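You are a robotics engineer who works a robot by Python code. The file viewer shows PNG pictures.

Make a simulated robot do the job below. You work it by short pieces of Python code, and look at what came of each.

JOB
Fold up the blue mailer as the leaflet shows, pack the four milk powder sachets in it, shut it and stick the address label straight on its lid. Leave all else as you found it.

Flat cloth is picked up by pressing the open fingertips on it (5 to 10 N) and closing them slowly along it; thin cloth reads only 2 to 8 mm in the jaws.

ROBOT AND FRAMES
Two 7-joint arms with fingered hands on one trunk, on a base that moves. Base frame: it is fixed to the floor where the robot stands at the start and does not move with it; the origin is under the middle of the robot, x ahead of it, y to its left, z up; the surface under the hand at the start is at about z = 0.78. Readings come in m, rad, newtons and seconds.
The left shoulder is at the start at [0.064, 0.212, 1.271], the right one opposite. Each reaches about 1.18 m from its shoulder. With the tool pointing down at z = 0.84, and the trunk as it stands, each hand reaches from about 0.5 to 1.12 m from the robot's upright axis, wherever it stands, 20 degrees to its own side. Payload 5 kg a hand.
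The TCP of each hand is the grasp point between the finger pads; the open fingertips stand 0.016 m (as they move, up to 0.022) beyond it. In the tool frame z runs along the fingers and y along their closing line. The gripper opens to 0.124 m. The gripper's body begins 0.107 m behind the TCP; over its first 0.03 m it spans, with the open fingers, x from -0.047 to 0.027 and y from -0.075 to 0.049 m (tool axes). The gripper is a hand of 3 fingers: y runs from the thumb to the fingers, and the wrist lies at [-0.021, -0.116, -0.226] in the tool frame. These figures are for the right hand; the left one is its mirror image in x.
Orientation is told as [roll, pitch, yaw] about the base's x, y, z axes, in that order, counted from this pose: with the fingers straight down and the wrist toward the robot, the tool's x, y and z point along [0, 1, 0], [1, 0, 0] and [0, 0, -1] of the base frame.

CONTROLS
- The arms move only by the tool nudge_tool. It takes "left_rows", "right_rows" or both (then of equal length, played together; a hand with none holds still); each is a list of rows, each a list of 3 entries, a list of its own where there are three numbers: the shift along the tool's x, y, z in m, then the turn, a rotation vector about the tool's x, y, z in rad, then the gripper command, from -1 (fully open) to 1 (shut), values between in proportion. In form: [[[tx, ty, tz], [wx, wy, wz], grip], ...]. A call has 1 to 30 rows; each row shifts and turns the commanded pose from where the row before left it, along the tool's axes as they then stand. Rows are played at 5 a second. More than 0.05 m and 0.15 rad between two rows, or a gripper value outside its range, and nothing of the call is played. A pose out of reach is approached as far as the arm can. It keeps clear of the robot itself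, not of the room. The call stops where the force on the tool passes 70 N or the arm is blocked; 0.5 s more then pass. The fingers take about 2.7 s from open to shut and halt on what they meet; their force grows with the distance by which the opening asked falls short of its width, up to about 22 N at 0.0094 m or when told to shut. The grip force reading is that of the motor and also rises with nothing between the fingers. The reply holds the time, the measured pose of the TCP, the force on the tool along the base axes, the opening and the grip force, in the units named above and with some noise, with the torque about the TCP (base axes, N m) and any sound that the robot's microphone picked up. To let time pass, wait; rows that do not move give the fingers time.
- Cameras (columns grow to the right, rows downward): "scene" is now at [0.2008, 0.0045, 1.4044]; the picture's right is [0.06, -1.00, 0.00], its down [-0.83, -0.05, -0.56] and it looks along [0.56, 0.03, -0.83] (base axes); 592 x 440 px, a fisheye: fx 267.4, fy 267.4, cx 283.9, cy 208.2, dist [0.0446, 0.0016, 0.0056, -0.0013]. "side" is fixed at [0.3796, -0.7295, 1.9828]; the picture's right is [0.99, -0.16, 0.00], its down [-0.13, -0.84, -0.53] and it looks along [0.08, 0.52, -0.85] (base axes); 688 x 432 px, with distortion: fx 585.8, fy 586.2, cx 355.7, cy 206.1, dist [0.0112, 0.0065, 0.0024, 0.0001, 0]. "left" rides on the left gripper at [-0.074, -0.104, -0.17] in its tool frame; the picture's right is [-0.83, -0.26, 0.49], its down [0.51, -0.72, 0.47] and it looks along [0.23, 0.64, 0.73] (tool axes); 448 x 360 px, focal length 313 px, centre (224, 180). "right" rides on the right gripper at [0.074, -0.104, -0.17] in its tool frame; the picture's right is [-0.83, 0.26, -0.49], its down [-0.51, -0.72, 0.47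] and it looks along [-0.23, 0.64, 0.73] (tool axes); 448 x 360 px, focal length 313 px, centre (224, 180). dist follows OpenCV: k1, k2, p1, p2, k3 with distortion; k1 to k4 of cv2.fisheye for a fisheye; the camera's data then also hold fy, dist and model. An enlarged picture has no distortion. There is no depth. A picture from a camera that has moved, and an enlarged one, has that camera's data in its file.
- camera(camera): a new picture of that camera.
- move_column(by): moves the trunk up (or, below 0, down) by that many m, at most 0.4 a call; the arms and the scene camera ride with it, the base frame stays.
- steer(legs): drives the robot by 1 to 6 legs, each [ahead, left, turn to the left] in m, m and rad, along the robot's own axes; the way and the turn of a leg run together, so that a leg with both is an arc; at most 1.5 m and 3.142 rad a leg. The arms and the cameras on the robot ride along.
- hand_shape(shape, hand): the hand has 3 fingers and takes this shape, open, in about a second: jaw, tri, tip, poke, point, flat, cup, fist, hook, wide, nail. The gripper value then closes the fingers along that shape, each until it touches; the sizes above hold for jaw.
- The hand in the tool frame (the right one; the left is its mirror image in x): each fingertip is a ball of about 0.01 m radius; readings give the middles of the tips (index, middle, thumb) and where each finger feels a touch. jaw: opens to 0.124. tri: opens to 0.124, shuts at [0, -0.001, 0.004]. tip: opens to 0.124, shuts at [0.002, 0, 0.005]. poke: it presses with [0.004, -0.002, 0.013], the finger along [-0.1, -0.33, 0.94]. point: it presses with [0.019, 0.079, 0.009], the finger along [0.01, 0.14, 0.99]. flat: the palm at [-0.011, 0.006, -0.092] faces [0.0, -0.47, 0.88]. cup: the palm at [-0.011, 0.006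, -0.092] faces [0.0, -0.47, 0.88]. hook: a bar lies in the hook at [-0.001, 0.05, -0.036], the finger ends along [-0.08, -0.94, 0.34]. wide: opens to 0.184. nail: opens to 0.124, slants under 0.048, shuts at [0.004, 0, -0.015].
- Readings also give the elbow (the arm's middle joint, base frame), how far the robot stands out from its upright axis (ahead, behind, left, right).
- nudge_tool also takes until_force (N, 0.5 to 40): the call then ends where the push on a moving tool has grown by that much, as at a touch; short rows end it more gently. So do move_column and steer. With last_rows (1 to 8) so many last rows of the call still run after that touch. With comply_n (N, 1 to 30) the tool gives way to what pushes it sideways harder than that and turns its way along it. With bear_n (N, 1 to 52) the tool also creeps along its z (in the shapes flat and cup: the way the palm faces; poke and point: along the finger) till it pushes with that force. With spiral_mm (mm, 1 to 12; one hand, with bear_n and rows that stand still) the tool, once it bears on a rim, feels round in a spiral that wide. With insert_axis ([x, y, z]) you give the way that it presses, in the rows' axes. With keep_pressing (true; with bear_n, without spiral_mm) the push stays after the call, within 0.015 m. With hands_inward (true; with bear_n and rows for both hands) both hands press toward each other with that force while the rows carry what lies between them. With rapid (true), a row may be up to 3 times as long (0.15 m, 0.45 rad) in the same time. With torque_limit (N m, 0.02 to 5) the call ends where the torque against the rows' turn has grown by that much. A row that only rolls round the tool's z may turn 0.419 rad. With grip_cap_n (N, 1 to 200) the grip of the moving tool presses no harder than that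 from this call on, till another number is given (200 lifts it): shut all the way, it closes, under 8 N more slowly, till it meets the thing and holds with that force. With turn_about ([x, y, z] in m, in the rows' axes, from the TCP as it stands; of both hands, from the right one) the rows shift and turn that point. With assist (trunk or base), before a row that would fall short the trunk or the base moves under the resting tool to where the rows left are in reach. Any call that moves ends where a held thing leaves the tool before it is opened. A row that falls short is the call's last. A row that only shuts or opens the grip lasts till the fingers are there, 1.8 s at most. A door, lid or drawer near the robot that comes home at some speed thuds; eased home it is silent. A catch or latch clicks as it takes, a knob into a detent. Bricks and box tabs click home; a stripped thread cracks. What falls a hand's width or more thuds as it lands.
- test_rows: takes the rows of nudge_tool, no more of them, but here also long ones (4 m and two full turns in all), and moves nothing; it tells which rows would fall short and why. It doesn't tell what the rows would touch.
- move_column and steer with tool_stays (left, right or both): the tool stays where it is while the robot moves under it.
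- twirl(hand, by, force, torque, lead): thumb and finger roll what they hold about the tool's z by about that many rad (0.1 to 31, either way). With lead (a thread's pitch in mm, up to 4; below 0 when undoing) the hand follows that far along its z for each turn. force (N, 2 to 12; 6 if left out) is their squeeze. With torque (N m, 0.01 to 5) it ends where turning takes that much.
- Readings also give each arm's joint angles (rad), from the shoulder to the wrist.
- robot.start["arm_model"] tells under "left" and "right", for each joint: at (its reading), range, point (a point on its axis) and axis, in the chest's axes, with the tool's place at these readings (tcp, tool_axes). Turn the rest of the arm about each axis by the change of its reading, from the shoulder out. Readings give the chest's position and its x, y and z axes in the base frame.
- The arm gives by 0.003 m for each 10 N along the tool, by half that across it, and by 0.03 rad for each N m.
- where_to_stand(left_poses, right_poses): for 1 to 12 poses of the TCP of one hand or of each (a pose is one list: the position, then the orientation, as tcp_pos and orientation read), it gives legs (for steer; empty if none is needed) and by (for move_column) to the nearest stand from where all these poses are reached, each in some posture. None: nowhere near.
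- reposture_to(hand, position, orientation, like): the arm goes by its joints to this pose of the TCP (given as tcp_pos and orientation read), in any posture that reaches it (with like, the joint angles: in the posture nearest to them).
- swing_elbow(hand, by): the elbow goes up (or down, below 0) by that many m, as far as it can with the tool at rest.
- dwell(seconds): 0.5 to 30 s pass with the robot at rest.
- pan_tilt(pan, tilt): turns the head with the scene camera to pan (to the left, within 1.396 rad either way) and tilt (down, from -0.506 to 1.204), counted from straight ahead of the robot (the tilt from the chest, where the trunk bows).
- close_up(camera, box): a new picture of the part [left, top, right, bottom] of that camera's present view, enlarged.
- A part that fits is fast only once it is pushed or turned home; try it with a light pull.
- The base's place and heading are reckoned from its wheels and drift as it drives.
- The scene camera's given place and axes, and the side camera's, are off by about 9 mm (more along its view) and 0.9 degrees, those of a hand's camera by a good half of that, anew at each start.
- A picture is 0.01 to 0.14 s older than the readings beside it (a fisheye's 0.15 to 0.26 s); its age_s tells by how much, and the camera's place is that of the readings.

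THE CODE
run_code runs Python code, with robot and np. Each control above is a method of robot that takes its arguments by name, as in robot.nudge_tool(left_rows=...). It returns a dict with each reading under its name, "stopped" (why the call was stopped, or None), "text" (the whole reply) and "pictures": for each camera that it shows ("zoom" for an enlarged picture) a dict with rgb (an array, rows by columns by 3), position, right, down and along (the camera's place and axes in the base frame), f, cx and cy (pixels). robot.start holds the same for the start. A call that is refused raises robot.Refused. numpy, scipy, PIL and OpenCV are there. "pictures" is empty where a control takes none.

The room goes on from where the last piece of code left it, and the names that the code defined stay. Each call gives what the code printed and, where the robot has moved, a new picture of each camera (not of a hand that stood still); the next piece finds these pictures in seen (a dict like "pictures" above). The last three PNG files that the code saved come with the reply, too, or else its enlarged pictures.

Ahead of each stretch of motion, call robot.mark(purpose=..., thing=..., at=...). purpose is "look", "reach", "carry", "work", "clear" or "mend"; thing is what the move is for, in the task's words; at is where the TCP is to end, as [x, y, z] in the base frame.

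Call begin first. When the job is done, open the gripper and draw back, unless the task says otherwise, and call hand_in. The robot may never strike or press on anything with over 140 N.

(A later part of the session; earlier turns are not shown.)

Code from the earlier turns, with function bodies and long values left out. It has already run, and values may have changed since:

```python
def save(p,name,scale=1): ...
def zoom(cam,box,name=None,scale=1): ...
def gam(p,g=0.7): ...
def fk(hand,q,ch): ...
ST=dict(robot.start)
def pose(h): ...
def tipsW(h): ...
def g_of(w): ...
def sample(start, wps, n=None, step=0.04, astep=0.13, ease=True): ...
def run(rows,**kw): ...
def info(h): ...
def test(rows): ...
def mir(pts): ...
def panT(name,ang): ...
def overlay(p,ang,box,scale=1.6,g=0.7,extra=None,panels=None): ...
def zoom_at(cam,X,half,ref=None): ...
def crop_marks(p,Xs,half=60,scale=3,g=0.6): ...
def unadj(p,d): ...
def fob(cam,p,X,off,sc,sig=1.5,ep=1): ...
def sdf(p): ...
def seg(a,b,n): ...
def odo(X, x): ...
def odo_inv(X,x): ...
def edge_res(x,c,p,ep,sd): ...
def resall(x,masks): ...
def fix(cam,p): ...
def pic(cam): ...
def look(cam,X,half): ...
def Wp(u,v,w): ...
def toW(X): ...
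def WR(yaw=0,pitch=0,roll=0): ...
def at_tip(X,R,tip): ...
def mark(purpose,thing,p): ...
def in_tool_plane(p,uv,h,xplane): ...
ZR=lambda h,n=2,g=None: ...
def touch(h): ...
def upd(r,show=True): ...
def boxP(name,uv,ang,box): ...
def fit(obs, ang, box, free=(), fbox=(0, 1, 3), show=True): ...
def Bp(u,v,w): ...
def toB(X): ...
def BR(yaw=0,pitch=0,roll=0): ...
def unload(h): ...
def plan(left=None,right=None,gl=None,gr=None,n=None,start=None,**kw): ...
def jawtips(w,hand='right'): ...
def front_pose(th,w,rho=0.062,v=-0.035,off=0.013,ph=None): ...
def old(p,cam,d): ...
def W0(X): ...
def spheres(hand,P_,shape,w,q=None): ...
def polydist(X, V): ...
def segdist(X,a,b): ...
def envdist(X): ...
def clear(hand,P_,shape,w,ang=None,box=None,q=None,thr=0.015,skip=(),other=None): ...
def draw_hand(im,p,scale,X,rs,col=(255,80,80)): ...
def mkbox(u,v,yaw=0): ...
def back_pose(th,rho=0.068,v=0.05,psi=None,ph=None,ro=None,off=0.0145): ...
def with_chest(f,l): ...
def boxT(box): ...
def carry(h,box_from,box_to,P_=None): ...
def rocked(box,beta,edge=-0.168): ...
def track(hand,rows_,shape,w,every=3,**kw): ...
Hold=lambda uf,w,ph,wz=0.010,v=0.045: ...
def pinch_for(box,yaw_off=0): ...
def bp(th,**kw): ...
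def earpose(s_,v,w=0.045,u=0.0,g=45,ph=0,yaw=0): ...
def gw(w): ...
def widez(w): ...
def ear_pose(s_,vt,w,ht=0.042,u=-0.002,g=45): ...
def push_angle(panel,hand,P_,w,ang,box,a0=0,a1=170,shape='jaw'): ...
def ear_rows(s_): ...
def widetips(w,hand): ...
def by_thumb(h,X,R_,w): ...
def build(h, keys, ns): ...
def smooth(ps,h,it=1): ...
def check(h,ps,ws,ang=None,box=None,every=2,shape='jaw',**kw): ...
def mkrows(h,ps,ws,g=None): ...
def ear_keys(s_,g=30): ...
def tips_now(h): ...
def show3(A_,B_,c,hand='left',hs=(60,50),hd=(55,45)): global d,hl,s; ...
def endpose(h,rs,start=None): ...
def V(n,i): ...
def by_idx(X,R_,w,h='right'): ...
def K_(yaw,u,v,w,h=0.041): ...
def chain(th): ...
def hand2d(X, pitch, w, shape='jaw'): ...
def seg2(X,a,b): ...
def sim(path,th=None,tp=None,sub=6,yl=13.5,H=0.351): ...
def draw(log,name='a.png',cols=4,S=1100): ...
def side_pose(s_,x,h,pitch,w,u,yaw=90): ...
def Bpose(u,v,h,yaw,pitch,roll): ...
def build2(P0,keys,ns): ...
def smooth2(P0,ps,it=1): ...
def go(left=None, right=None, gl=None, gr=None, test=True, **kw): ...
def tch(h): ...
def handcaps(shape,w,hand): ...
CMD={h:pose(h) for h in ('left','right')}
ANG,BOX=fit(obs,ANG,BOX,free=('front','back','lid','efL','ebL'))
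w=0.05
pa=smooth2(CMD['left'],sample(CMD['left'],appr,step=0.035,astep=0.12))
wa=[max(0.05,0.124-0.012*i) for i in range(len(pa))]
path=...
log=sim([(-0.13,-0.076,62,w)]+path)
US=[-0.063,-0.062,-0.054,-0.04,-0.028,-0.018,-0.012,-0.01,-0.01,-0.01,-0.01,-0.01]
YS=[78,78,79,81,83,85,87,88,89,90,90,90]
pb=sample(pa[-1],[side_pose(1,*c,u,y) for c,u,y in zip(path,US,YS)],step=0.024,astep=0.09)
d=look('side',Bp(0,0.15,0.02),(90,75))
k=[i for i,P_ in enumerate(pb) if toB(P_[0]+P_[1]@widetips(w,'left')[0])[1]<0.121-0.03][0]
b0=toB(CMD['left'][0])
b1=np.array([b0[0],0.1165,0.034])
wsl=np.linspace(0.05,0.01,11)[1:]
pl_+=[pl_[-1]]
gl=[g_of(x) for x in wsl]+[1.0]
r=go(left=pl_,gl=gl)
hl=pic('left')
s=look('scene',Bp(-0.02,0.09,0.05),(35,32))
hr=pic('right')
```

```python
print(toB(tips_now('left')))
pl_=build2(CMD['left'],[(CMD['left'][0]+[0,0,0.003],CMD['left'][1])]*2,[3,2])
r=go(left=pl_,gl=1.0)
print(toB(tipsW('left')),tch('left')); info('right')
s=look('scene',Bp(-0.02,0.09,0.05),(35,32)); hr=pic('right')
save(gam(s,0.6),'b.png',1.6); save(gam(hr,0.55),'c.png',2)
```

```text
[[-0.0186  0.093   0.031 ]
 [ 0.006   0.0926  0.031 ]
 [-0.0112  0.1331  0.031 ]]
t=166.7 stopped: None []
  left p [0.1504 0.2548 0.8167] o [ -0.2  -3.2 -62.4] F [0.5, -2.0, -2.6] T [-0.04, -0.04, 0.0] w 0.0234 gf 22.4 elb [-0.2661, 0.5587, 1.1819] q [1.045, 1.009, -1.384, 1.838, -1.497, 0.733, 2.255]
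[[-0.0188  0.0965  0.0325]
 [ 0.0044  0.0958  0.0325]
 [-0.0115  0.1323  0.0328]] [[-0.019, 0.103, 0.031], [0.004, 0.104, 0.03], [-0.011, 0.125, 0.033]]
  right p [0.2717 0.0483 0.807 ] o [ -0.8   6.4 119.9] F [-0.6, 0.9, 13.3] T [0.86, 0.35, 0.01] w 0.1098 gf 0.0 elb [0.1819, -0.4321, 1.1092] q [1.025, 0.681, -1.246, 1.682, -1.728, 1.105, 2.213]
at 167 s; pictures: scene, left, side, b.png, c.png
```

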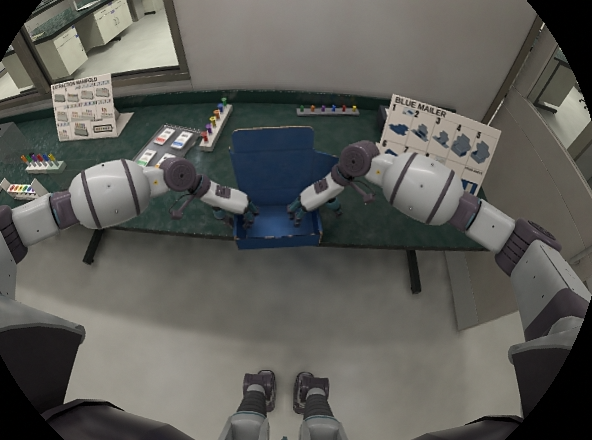

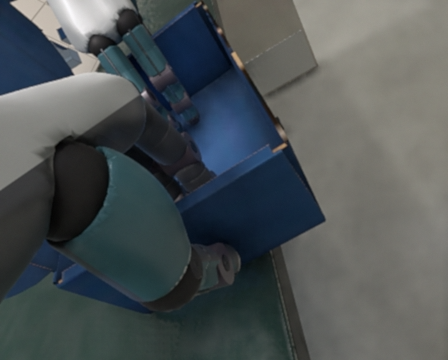

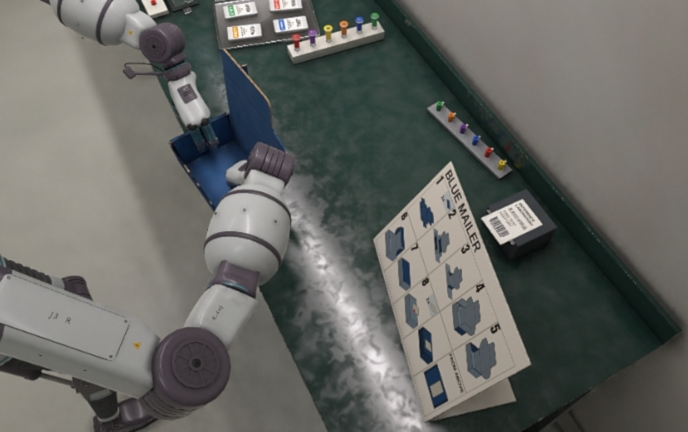

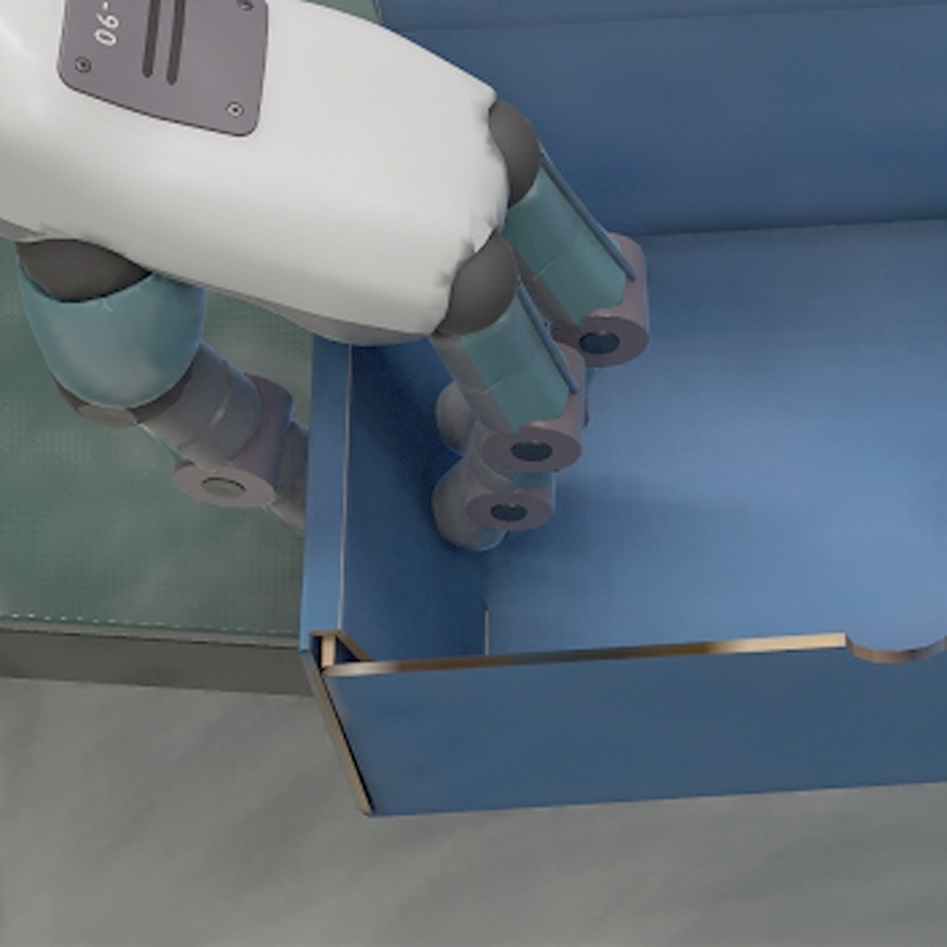

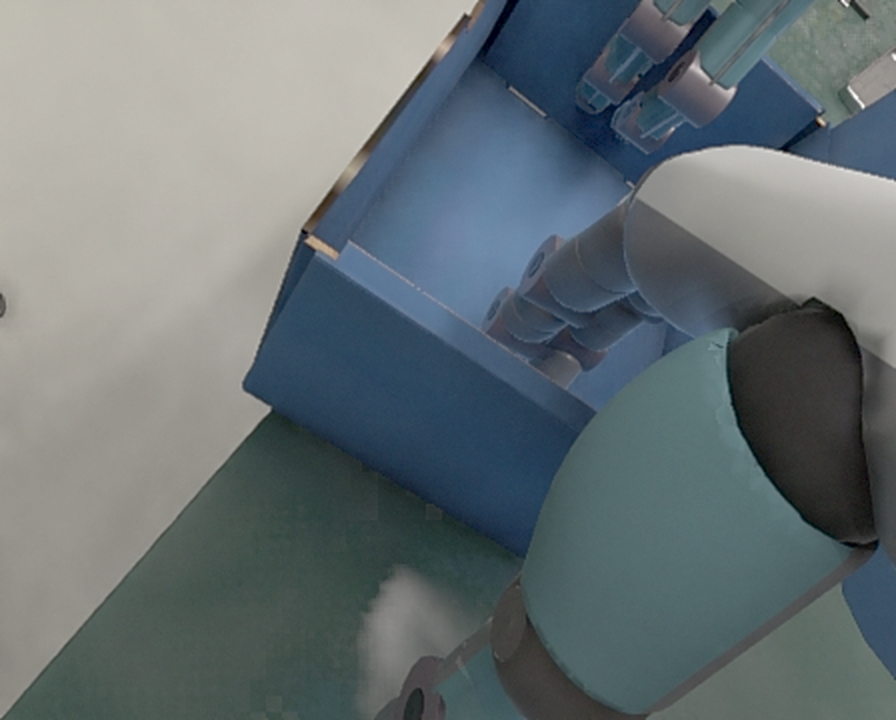

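```python
P0=CMD['left']; b0=toB(P0[0]); print(b0)
Pout=(Bp(b0[0],0.1255,0.036),BR(-90,8,0))
pl_=build2(P0,[Pout,Pout],[4,2]); Pd=(CMD['right'][0]-[0,0,0.003],CMD['right'][1]); pr_=build2(CMD['right'],[Pd,Pd],[2,4])
mark('work','blue mailer: lean the left wall out to free its tabs',Pout[0])
r=go(left=pl_,right=pr_,gl=1.0)
print(toB(tipsW('left')),tch('left'))
s=look('scene',Bp(-0.02,0.09,0.05),(35,32)); hr=pic('right')
save(gam(s,0.6),'b.png',1.6); save(gam(hr,0.55),'c.png',2)
```

```text
[-0.01    0.1165  0.037 ]
t=168.9 stopped: None []
  left p [0.1472 0.2604 0.8164] o [ -0.3  -8.3 -62.9] F [3.1, -5.4, -2.2] T [-0.02, 0.0, -0.05] w 0.0184 gf 22.0 elb [-0.2843, 0.5572, 1.1778] q [0.988, 1.031, -1.333, 1.812, -1.342, 0.703, 2.079]
  right p [0.2693 0.0496 0.8055] o [ -0.9   5.8 120. ] F [-1.9, 2.0, 18.4] T [1.17, 0.48, 0.11] w 0.1099 gf 0.0 elb [0.1793, -0.4313, 1.1067] q [1.019, 0.681, -1.243, 1.679, -1.717, 1.098, 2.203]
[[-0.0192  0.1038  0.0333]
 [ 0.0056  0.1021  0.0339]
 [-0.0118  0.135   0.0334]] [[-0.019, 0.11, 0.032], [0.005, 0.111, 0.031], [-0.012, 0.127, 0.033]]
at 169 s; pictures: scene, left, side, b.png, c.png
```

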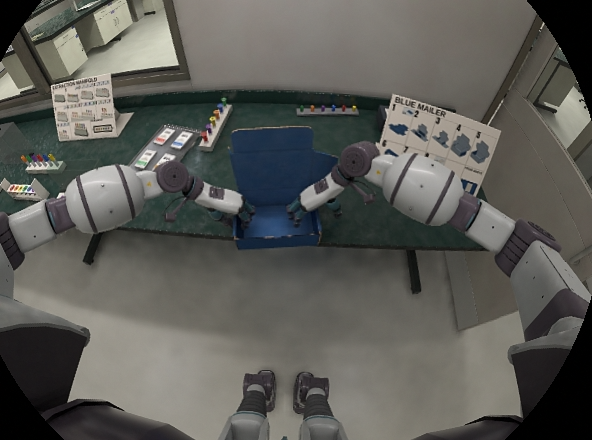

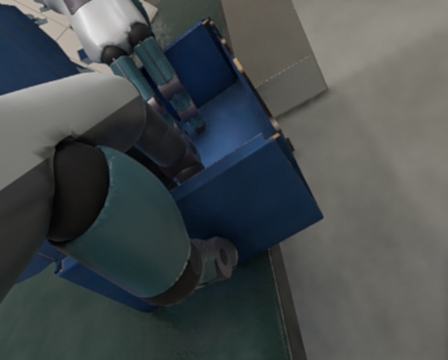

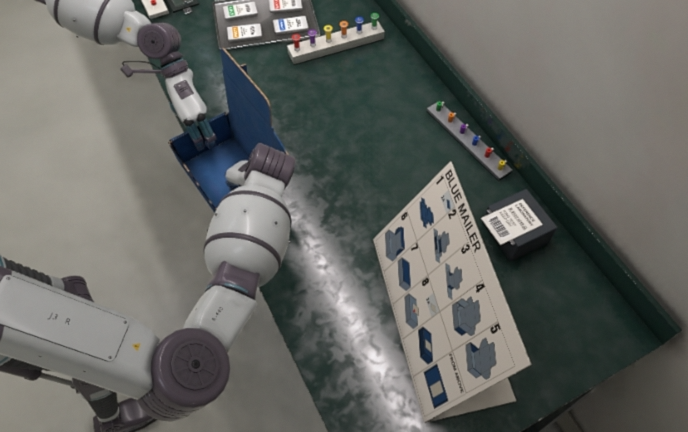

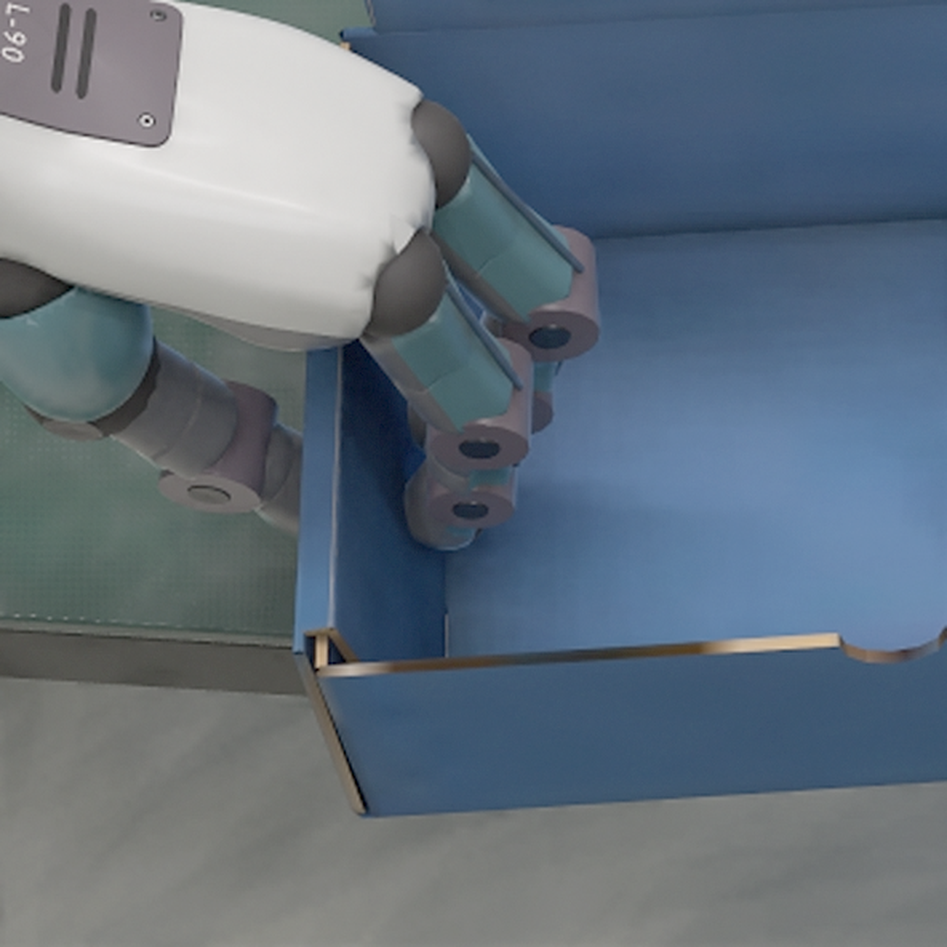

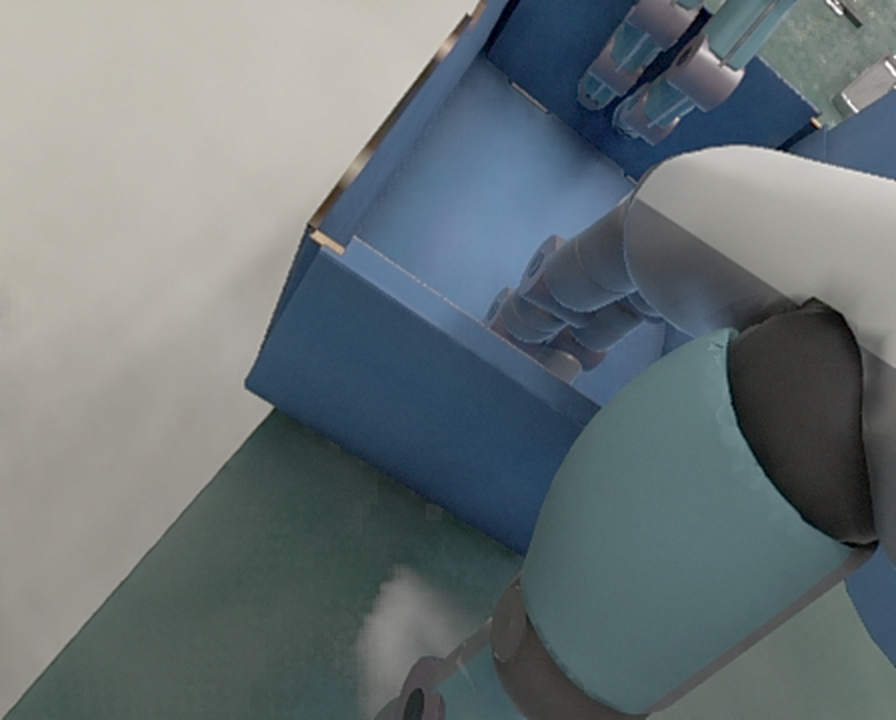

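```python
Pout=(Bp(b0[0],0.1305,0.036),BR(-90,8,0))
pl_=build2(CMD['left'],[Pout,Pout],[3,2])
r=go(left=pl_,gl=1.0)
print(toB(tipsW('left')),tch('left')); info('right')
s=look('scene',Bp(-0.02,0.09,0.05),(35,32)); hr=pic('right')
save(gam(s,0.6),'b.png',1.6); save(gam(hr,0.55),'c.png',2)
```

```text
t=170.4 stopped: None []
  left p [0.1458 0.2646 0.8162] o [ -0.3  -8.4 -62.8] F [3.8, -6.0, -3.4] T [-0.05, 0.0, -0.02] w 0.0183 gf 22.2 elb [-0.286, 0.5571, 1.1778] q [0.986, 1.037, -1.33, 1.81, -1.333, 0.705, 2.068]
[[-0.0178  0.1082  0.0342]
 [ 0.0046  0.108   0.034 ]
 [-0.0109  0.1384  0.0323]] [[-0.018, 0.115, 0.033], [0.005, 0.115, 0.033], [-0.01, 0.129, 0.032]]
  right p [0.2699 0.05   0.8049] o [ -0.7   5.7 120. ] F [-3.9, 4.8, 16.9] T [1.14, 0.45, 0.05] w 0.1105 gf 0.1 elb [0.1847, -0.4321, 1.1066] q [1.019, 0.679, -1.243, 1.677, -1.717, 1.098, 2.201]
at 170 s; pictures: scene, left, side, b.png, c.png
```

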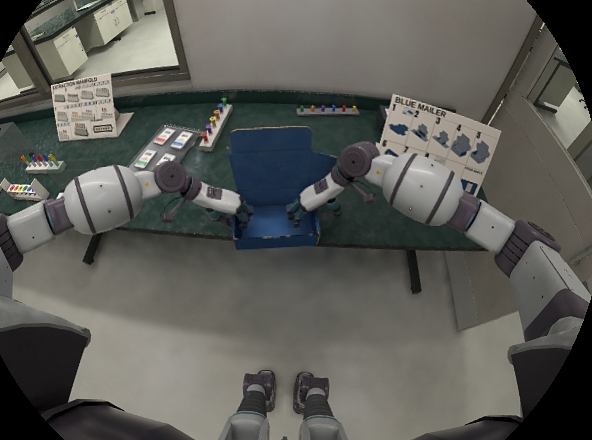

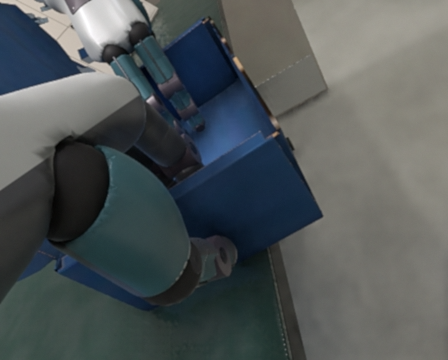

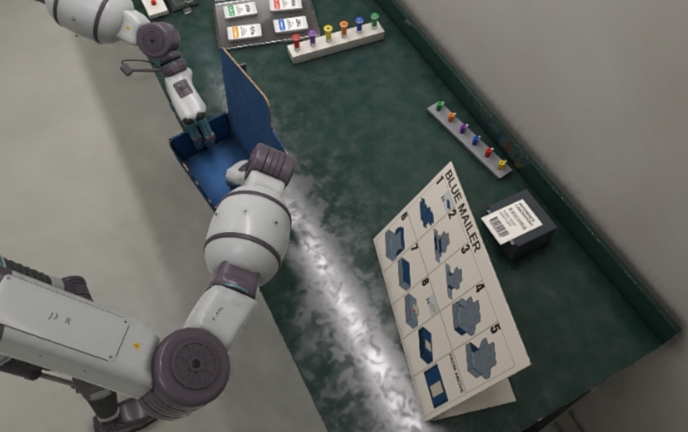

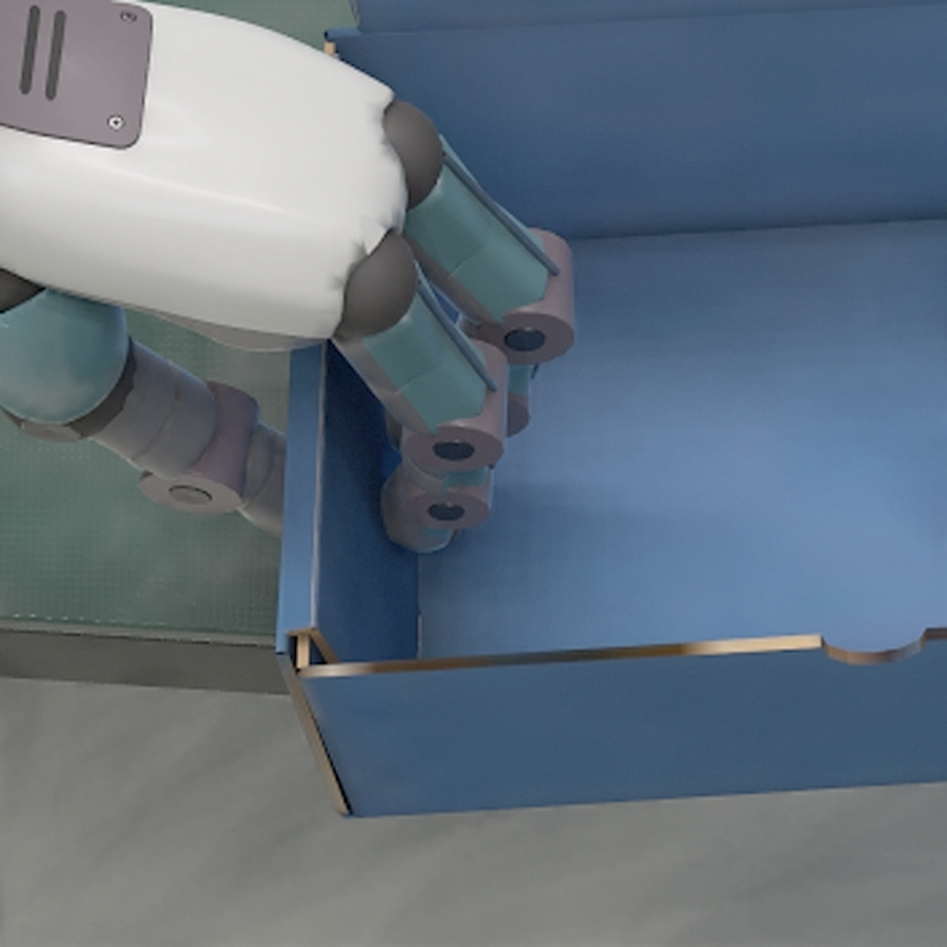

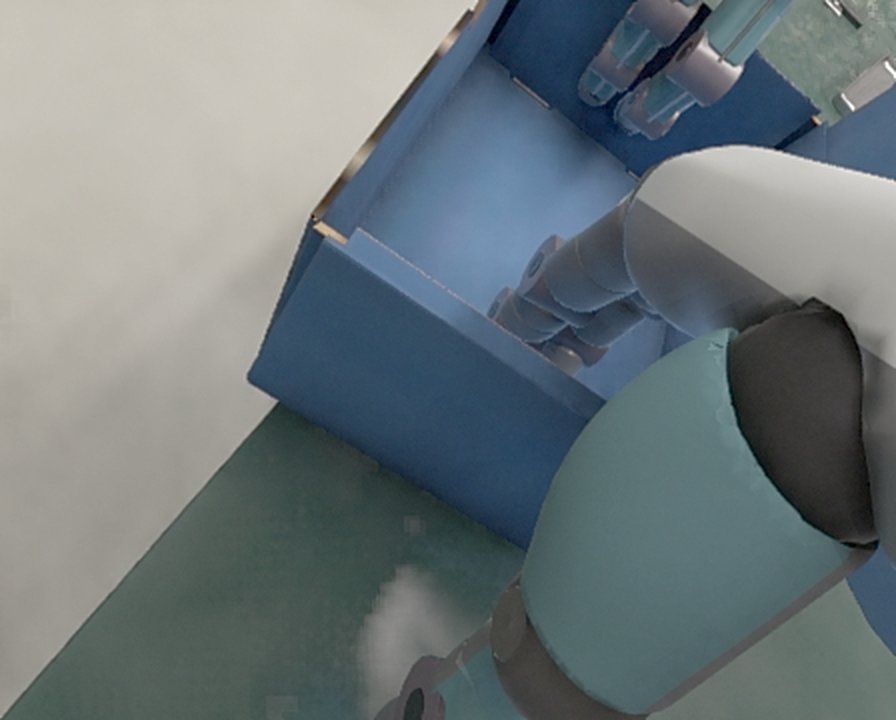

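```python
P1=(Bp(b0[0],0.1225,0.036),BR(-90,6,0)); P2=(Bp(b0[0],0.1225,0.0175),BR(-90,4,0)); P3=(Bp(b0[0],0.126,0.0185),BR(-90,4,0))
pl_=build2(CMD['left'],[P1,P2,P2,P3],[3,3,2,3])
gl=[g_of(0.026)]*5+[1.0]*6
mark('work','blue mailer: squeeze the left wall till its tabs click',P3[0])
r=go(left=pl_,gl=gl)
print(toB(tipsW('left')),tch('left')); info('right')
s=look('scene',Bp(-0.02,0.09,0.05),(35,32)); hr=pic('right')
save(gam(s,0.6),'b.png',1.6); save(gam(hr,0.55),'c.png',2)
```

```text
t=173.8 stopped: None []
  left p [0.1467 0.2633 0.7997] o [  0.   -4.  -62.5] F [-1.0, 3.2, -0.5] T [0.04, 0.03, 0.07] w 0.0116 gf 22.1 elb [-0.2714, 0.5569, 1.1735] q [1.011, 1.009, -1.374, 1.806, -1.464, 0.71, 2.185]
[[-0.0193  0.1086  0.0153]
 [ 0.005   0.1078  0.0176]
 [-0.0109  0.1331  0.0159]] [[-0.019, 0.116, 0.016], [0.006, 0.115, 0.016], [-0.01, 0.124, 0.016]]
  right p [0.272  0.0457 0.807 ] o [ -0.9   6.1 119.8] F [2.2, -6.5, 20.6] T [1.09, 0.41, 0.03] w 0.109 gf 0.2 elb [0.1824, -0.434, 1.1089] q [1.021, 0.684, -1.243, 1.679, -1.721, 1.101, 2.204]
at 174 s; pictures: scene, right, left, side, b.png, c.png
```

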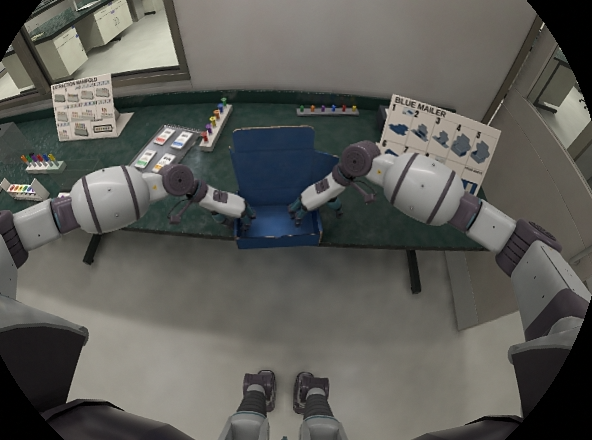

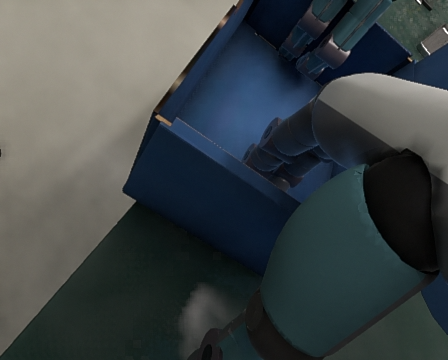

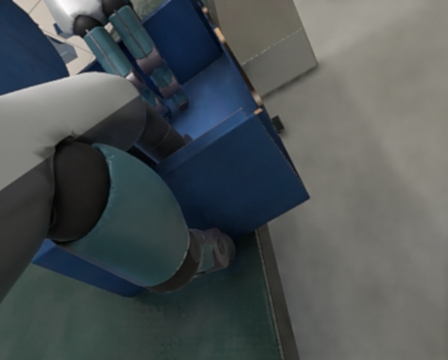

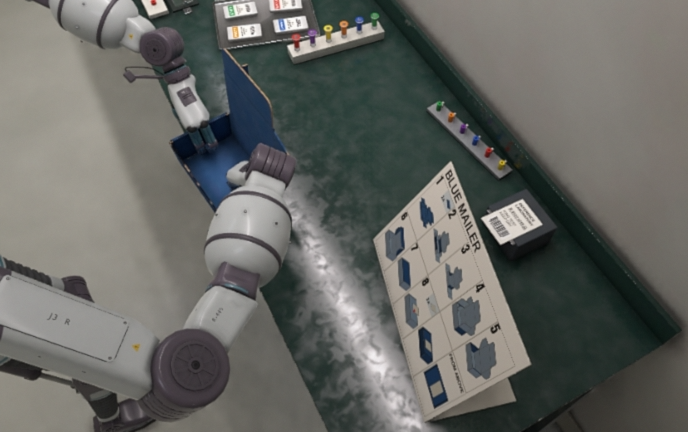

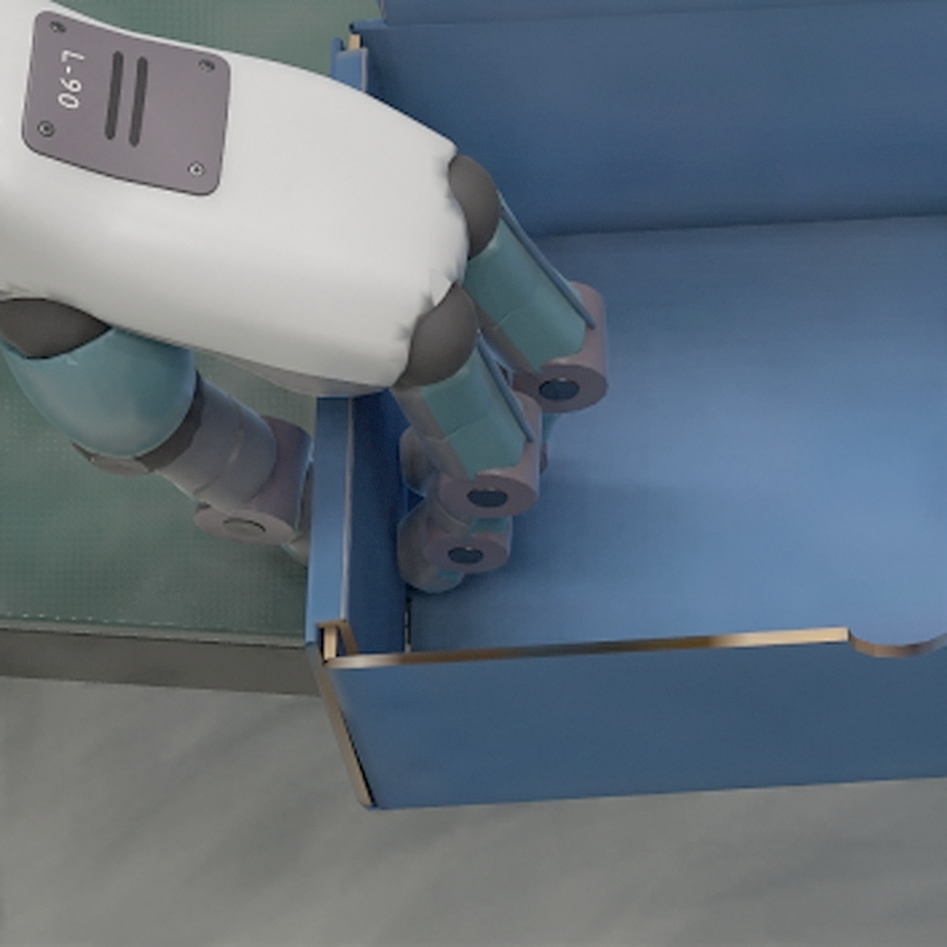

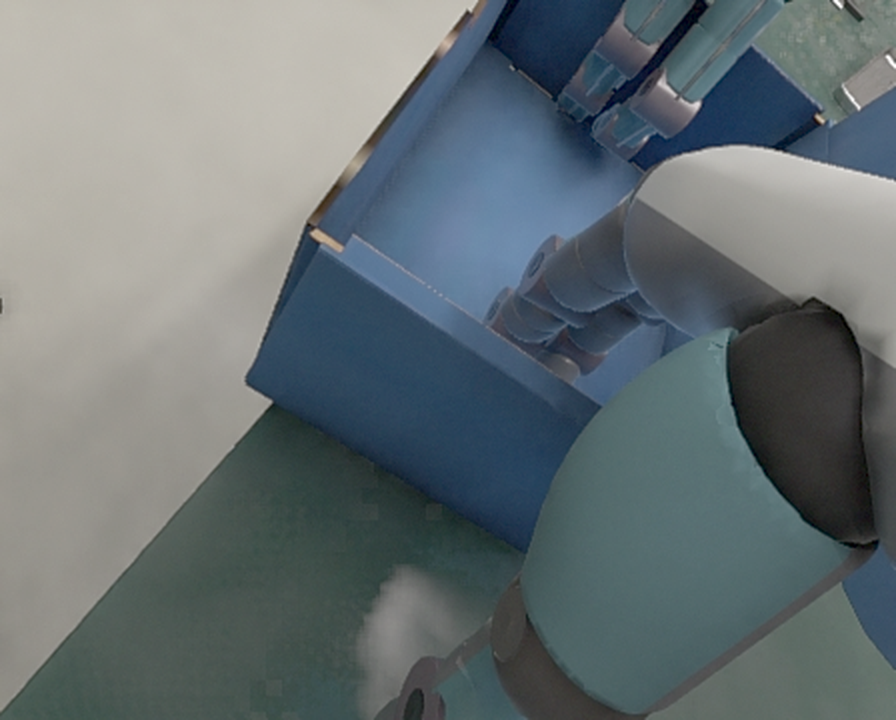

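```python
P4=(Bp(b0[0],0.1255,0.0155),BR(-90,4,0))
r=go(left=build2(CMD['left'],[P4,P4],[3,2]),gl=1.0,grip_cap_n=6)
print(toB(tipsW('left')),tch('left')); info('right')
s=look('scene',Bp(-0.04,0.115,0.05),(16,16)); z=fix('right',zoom('right',[220,0,330,90])); zl=fix('left',zoom('left',[215,80,305,155]))
save(gam(s,0.6),'b.png',1.5); save(gam(z,0.5),'c.png',1.8); save(gam(zl,0.5),'a.png',1.8)
```

```text
t=175.3 stopped: None []
  left p [0.1474 0.2628 0.7986] o [ -0.1  -4.  -62.5] F [-1.4, 2.3, 0.3] T [0.02, 0.06, -0.01] w 0.0117 gf 6.5 elb [-0.2714, 0.5553, 1.1734] q [1.011, 1.007, -1.374, 1.805, -1.464, 0.71, 2.183]
[[-0.0177  0.1078  0.0142]
 [ 0.0063  0.1051  0.0152]
 [-0.0092  0.1334  0.0137]] [[-0.017, 0.115, 0.014], None, [-0.009, 0.124, 0.014]]
  right p [0.2732 0.0449 0.8056] o [ -0.9   6.1 119.7] F [3.5, -8.3, 21.9] T [1.05, 0.4, 0.0] w 0.1095 gf 0.0 elb [0.1815, -0.4354, 1.1087] q [1.021, 0.686, -1.243, 1.679, -1.721, 1.101, 2.204]
at 175 s; pictures: scene, side, b.png, c.png, a.png
```

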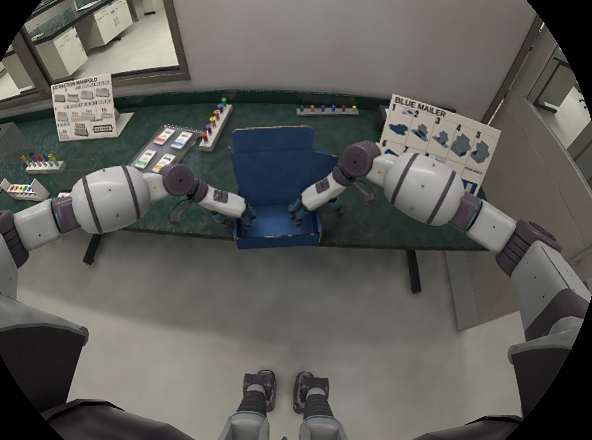

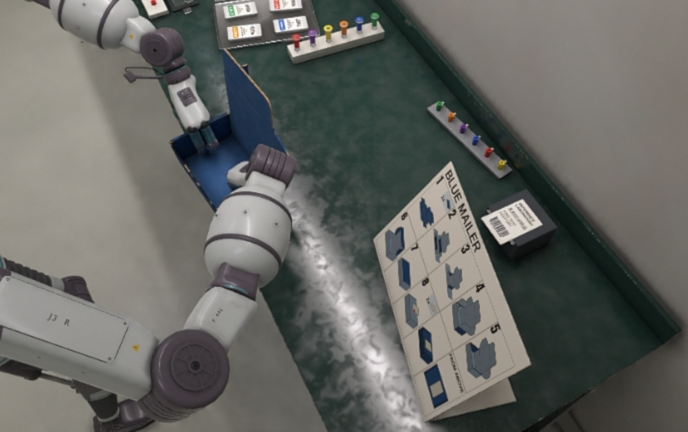

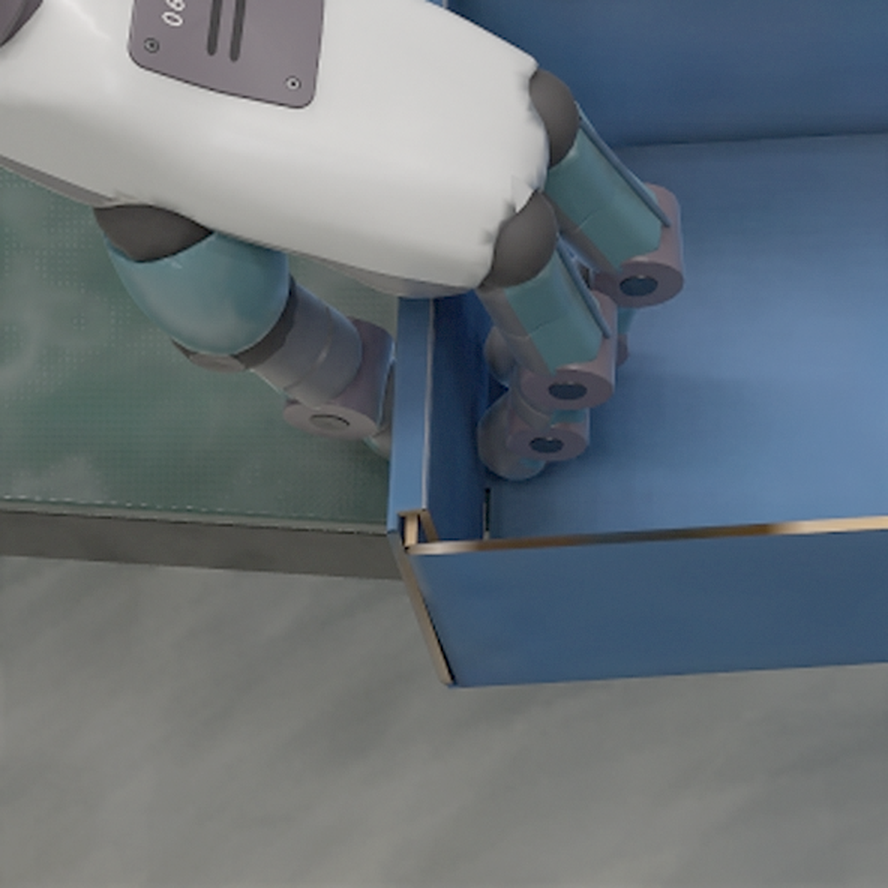

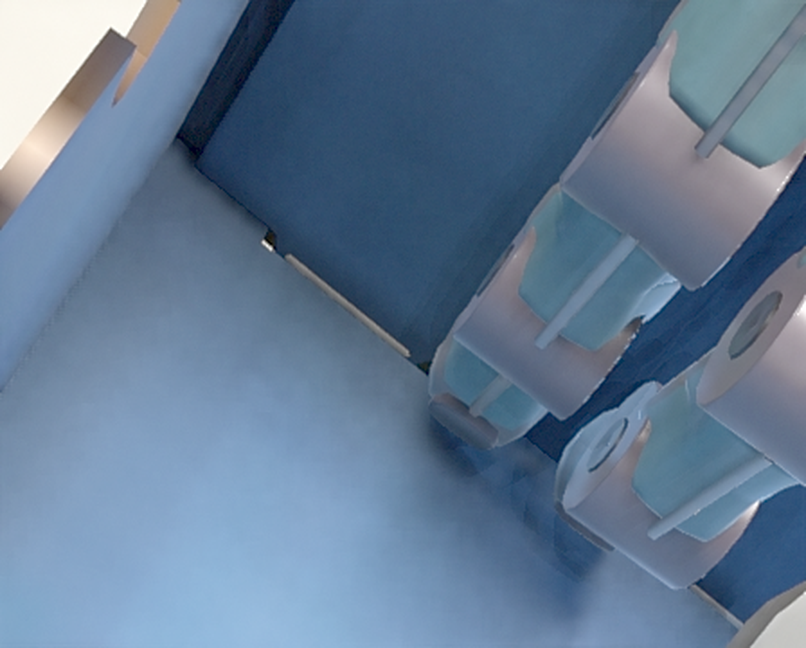

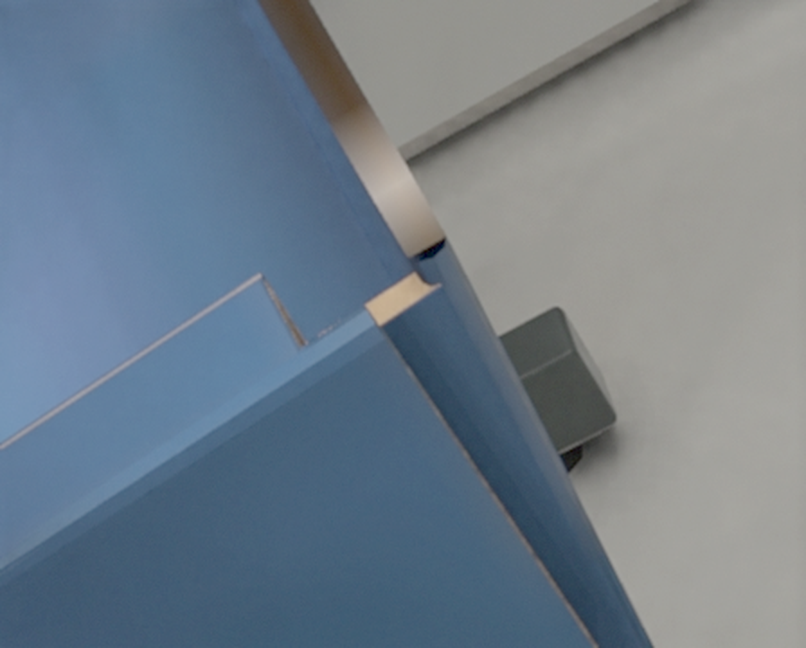

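```python
wS=0.032; Rs=BR(-90,10,0)
def by_idxL(X,R_,w): return at_tip(X,R_,jawtips(w,'left')[0])
P5=(Bp(b0[0],0.1225,0.018),BR(-90,4,0)); P6=(Bp(0.0,0.1205,0.108),BR(-90,6,0)); P7=by_idxL(Bp(-0.004,0.1175,0.103),Rs,wS)
pl_=[P5]*3+smooth2(P5,build2(P5,[P6,P7],[4,3]))
check('left',pl_,[wS]*10,dict(ANG,outL=90,spL=82,inL=98),BOX,every=1)
mark('reach','blue mailer: spine of the left wall',P7[0])
r=go(left=pl_,gl=g_of(wS),grip_cap_n=200)
print(toB(tipsW('left')),tch('left'))
s=look('scene',Bp(-0.04,0.115,0.05),(16,16)); z=fix('right',zoom('right',[220,0,360,110])); hl=pic('left')
save(gam(s,0.6),'b.png',1.5); save(gam(z,0.5),'c.png',1.8); save(gam(hl,0.5),'a.png',1.8)
```

```text
left 0 e0.000  ['table/th0 2', 'base/mid0 2', 'efL/idx0 12', 'ebL/mid0 6', 'outL/th0 12', 'inL/idx0 5']
   left 1 e0.000  ['table/th0 2', 'base/mid0 2', 'efL/idx0 12', 'ebL/mid0 6', 'outL/th0 12', 'inL/idx0 5']
   left 2 e0.000  ['table/th0 2', 'base/mid0 2', 'efL/idx0 12', 'ebL/mid0 6', 'outL/th0 12', 'inL/idx0 5']
   left 3 e0.000  ['efL/idx0 12', 'ebL/mid0 6', 'outL/th0 12', 'inL/idx0 5']
   left 4 e0.000  ['efL/idx0 13', 'ebL/mid0 7', 'outL/th0 11', 'spL/idx1 13', 'inL/idx0 6']
   left 5 e0.000  ['ebL/mid0 12', 'outL/th0 11', 'spL/idx0 8', 'inL/idx0 6']
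   left 6 e0.000  ['spL/mid0 11', 'inL/mid0 10']
   left 7 e0.000  ['spL/mid0 10', 'inL/mid0 11']
   left 8 e0.000  ['outL/mid0 12', 'spL/mid0 6', 'inL/mid0 7']
   left 9 e0.000 [ 1.04  1.1  -1.28  1.86 -1.25  0.77  2.07] ['outL/mid0 7', 'spL/mid0 5', 'inL/mid0 6']
t=177.9 stopped: None ['heard: click, click, click, click']
  left p [0.151  0.2857 0.8858] o [  0.1 -10.1 -62.4] F [0.0, 0.6, 0.3] T [-0.01, -0.01, 0.02] w 0.0316 gf 0.1 elb [-0.3015, 0.5724, 1.2097] q [1.026, 1.103, -1.26, 1.866, -1.26, 0.771, 2.077]
[[-0.0032  0.1178  0.1039]
 [ 0.0194  0.1172  0.1041]
 [ 0.0042  0.1693  0.096 ]] []
at 178 s; pictures: scene, right, left, side, b.png, c.png, a.png
```

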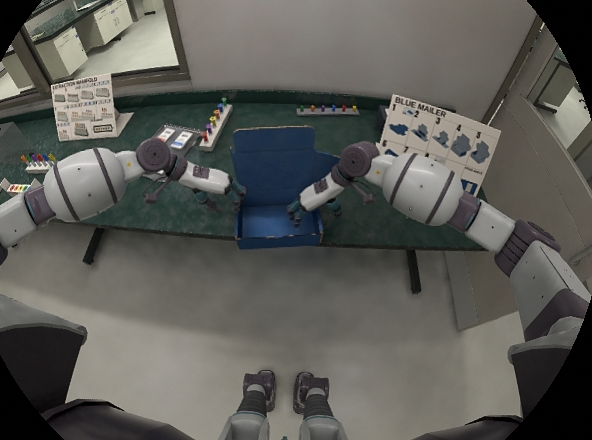

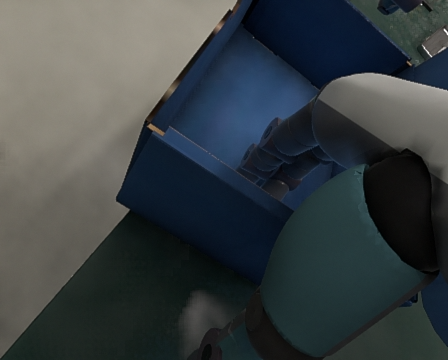

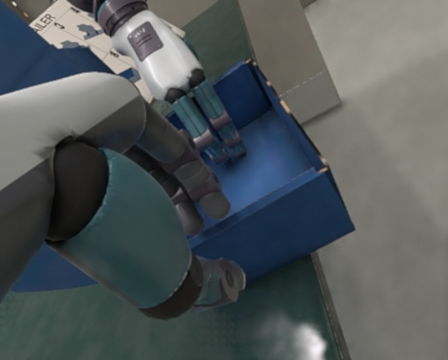

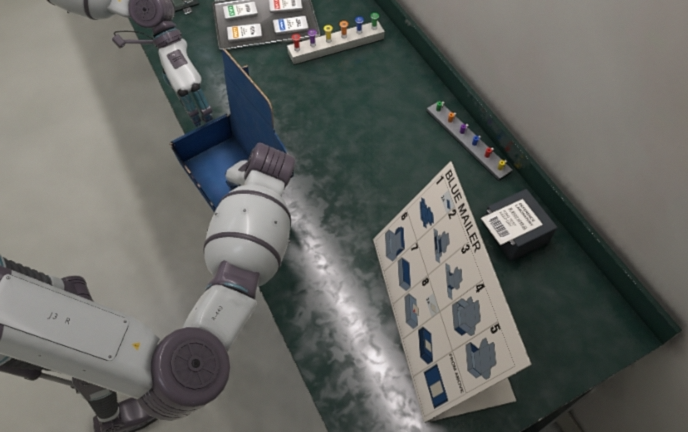

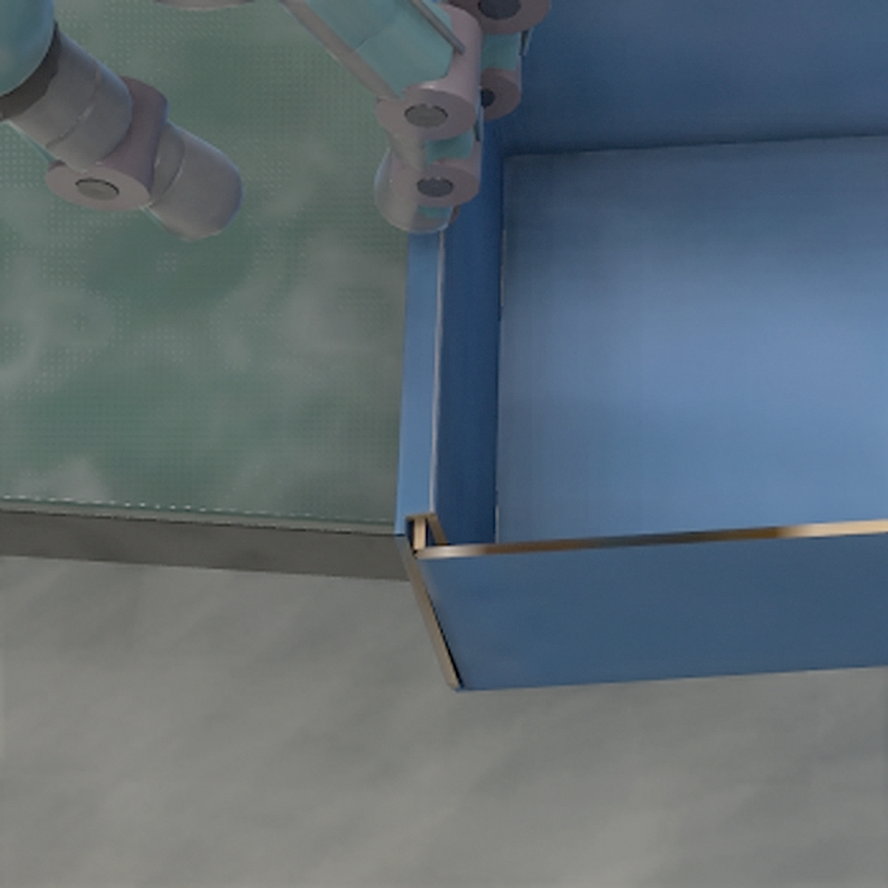

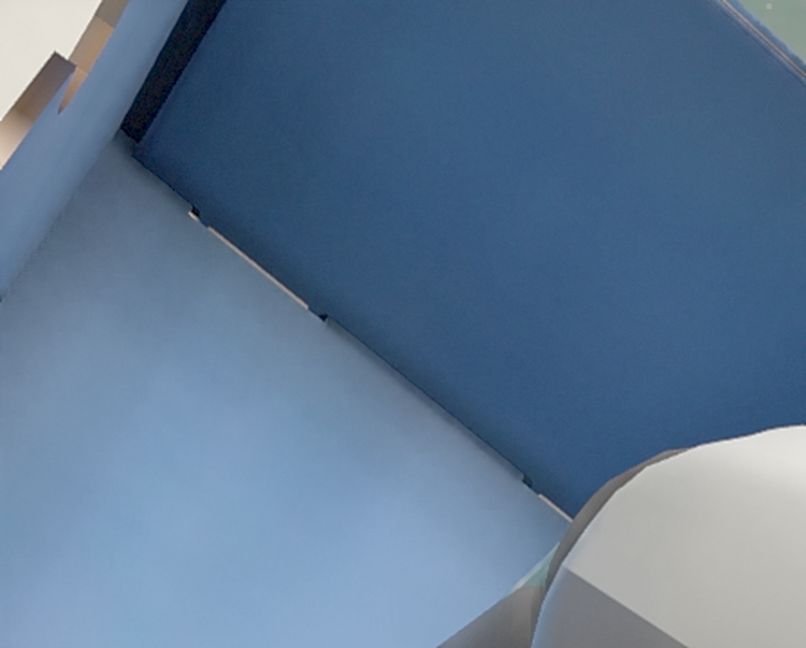

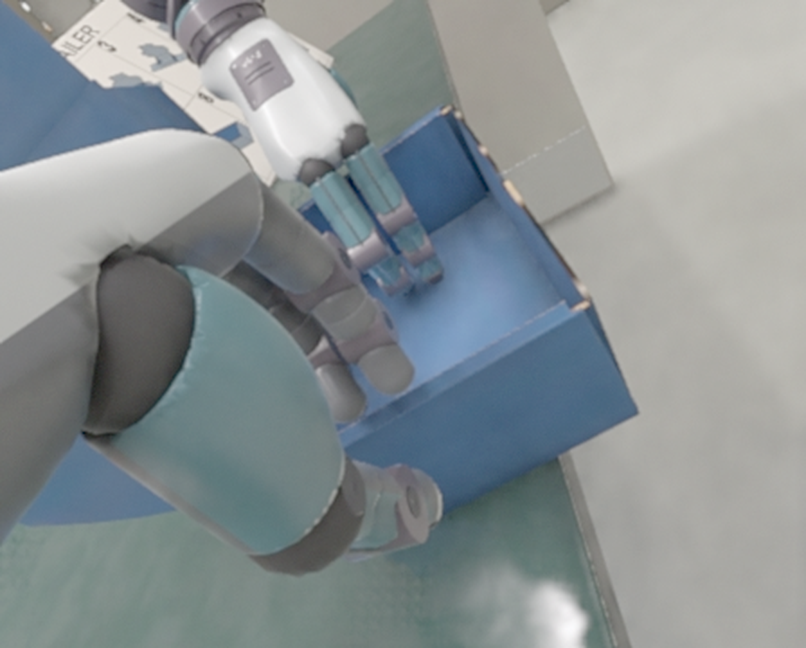

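```python
zl0=fix('left',zoom('left',[215,60,295,150])); save(gam(zl0,0.5),'a.png',1.6)
pl_=build2(CMD['left'],[by_idxL(Bp(-0.004,0.1155,0.097),Rs,wS),by_idxL(Bp(-0.004,0.1155,0.083),Rs,wS)],[2,5])
mark('work','blue mailer: press the left tabs home',pl_[-2][0])
r=go(left=pl_,until_force=26)
print(toB(tipsW('left')),tch('left')); info('right')
s=look('scene',Bp(-0.04,0.115,0.05),(16,16)); z=fix('right',zoom('right',[220,0,360,110]))
save(gam(s,0.6),'b.png',1.5); save(gam(z,0.5),'c.png',1.8)
```

```text
t=180.2 stopped: None []
  left p [0.1531 0.2805 0.8747] o [  0.5 -11.2 -62.6] F [-1.0, -1.1, 20.7] T [-0.36, -0.33, -0.03] w 0.0324 gf 0.1 elb [-0.2991, 0.5683, 1.201] q [1.0, 1.089, -1.257, 1.845, -1.243, 0.752, 2.037]
[[-0.0037  0.1122  0.0933]
 [ 0.02    0.1125  0.0961]
 [ 0.0038  0.1636  0.0844]] [[-0.003, 0.111, 0.084], [0.014, 0.115, 0.084], None]
  right p [0.2717 0.0441 0.8057] o [ -0.9   6.  119.7] F [2.5, -6.9, 20.3] T [1.09, 0.38, -0.06] w 0.1086 gf 0.1 elb [0.1817, -0.4317, 1.1067] q [1.019, 0.682, -1.243, 1.677, -1.723, 1.1, 2.204]
at 180 s; pictures: scene, right, left, side, a.png, b.png, c.png
```

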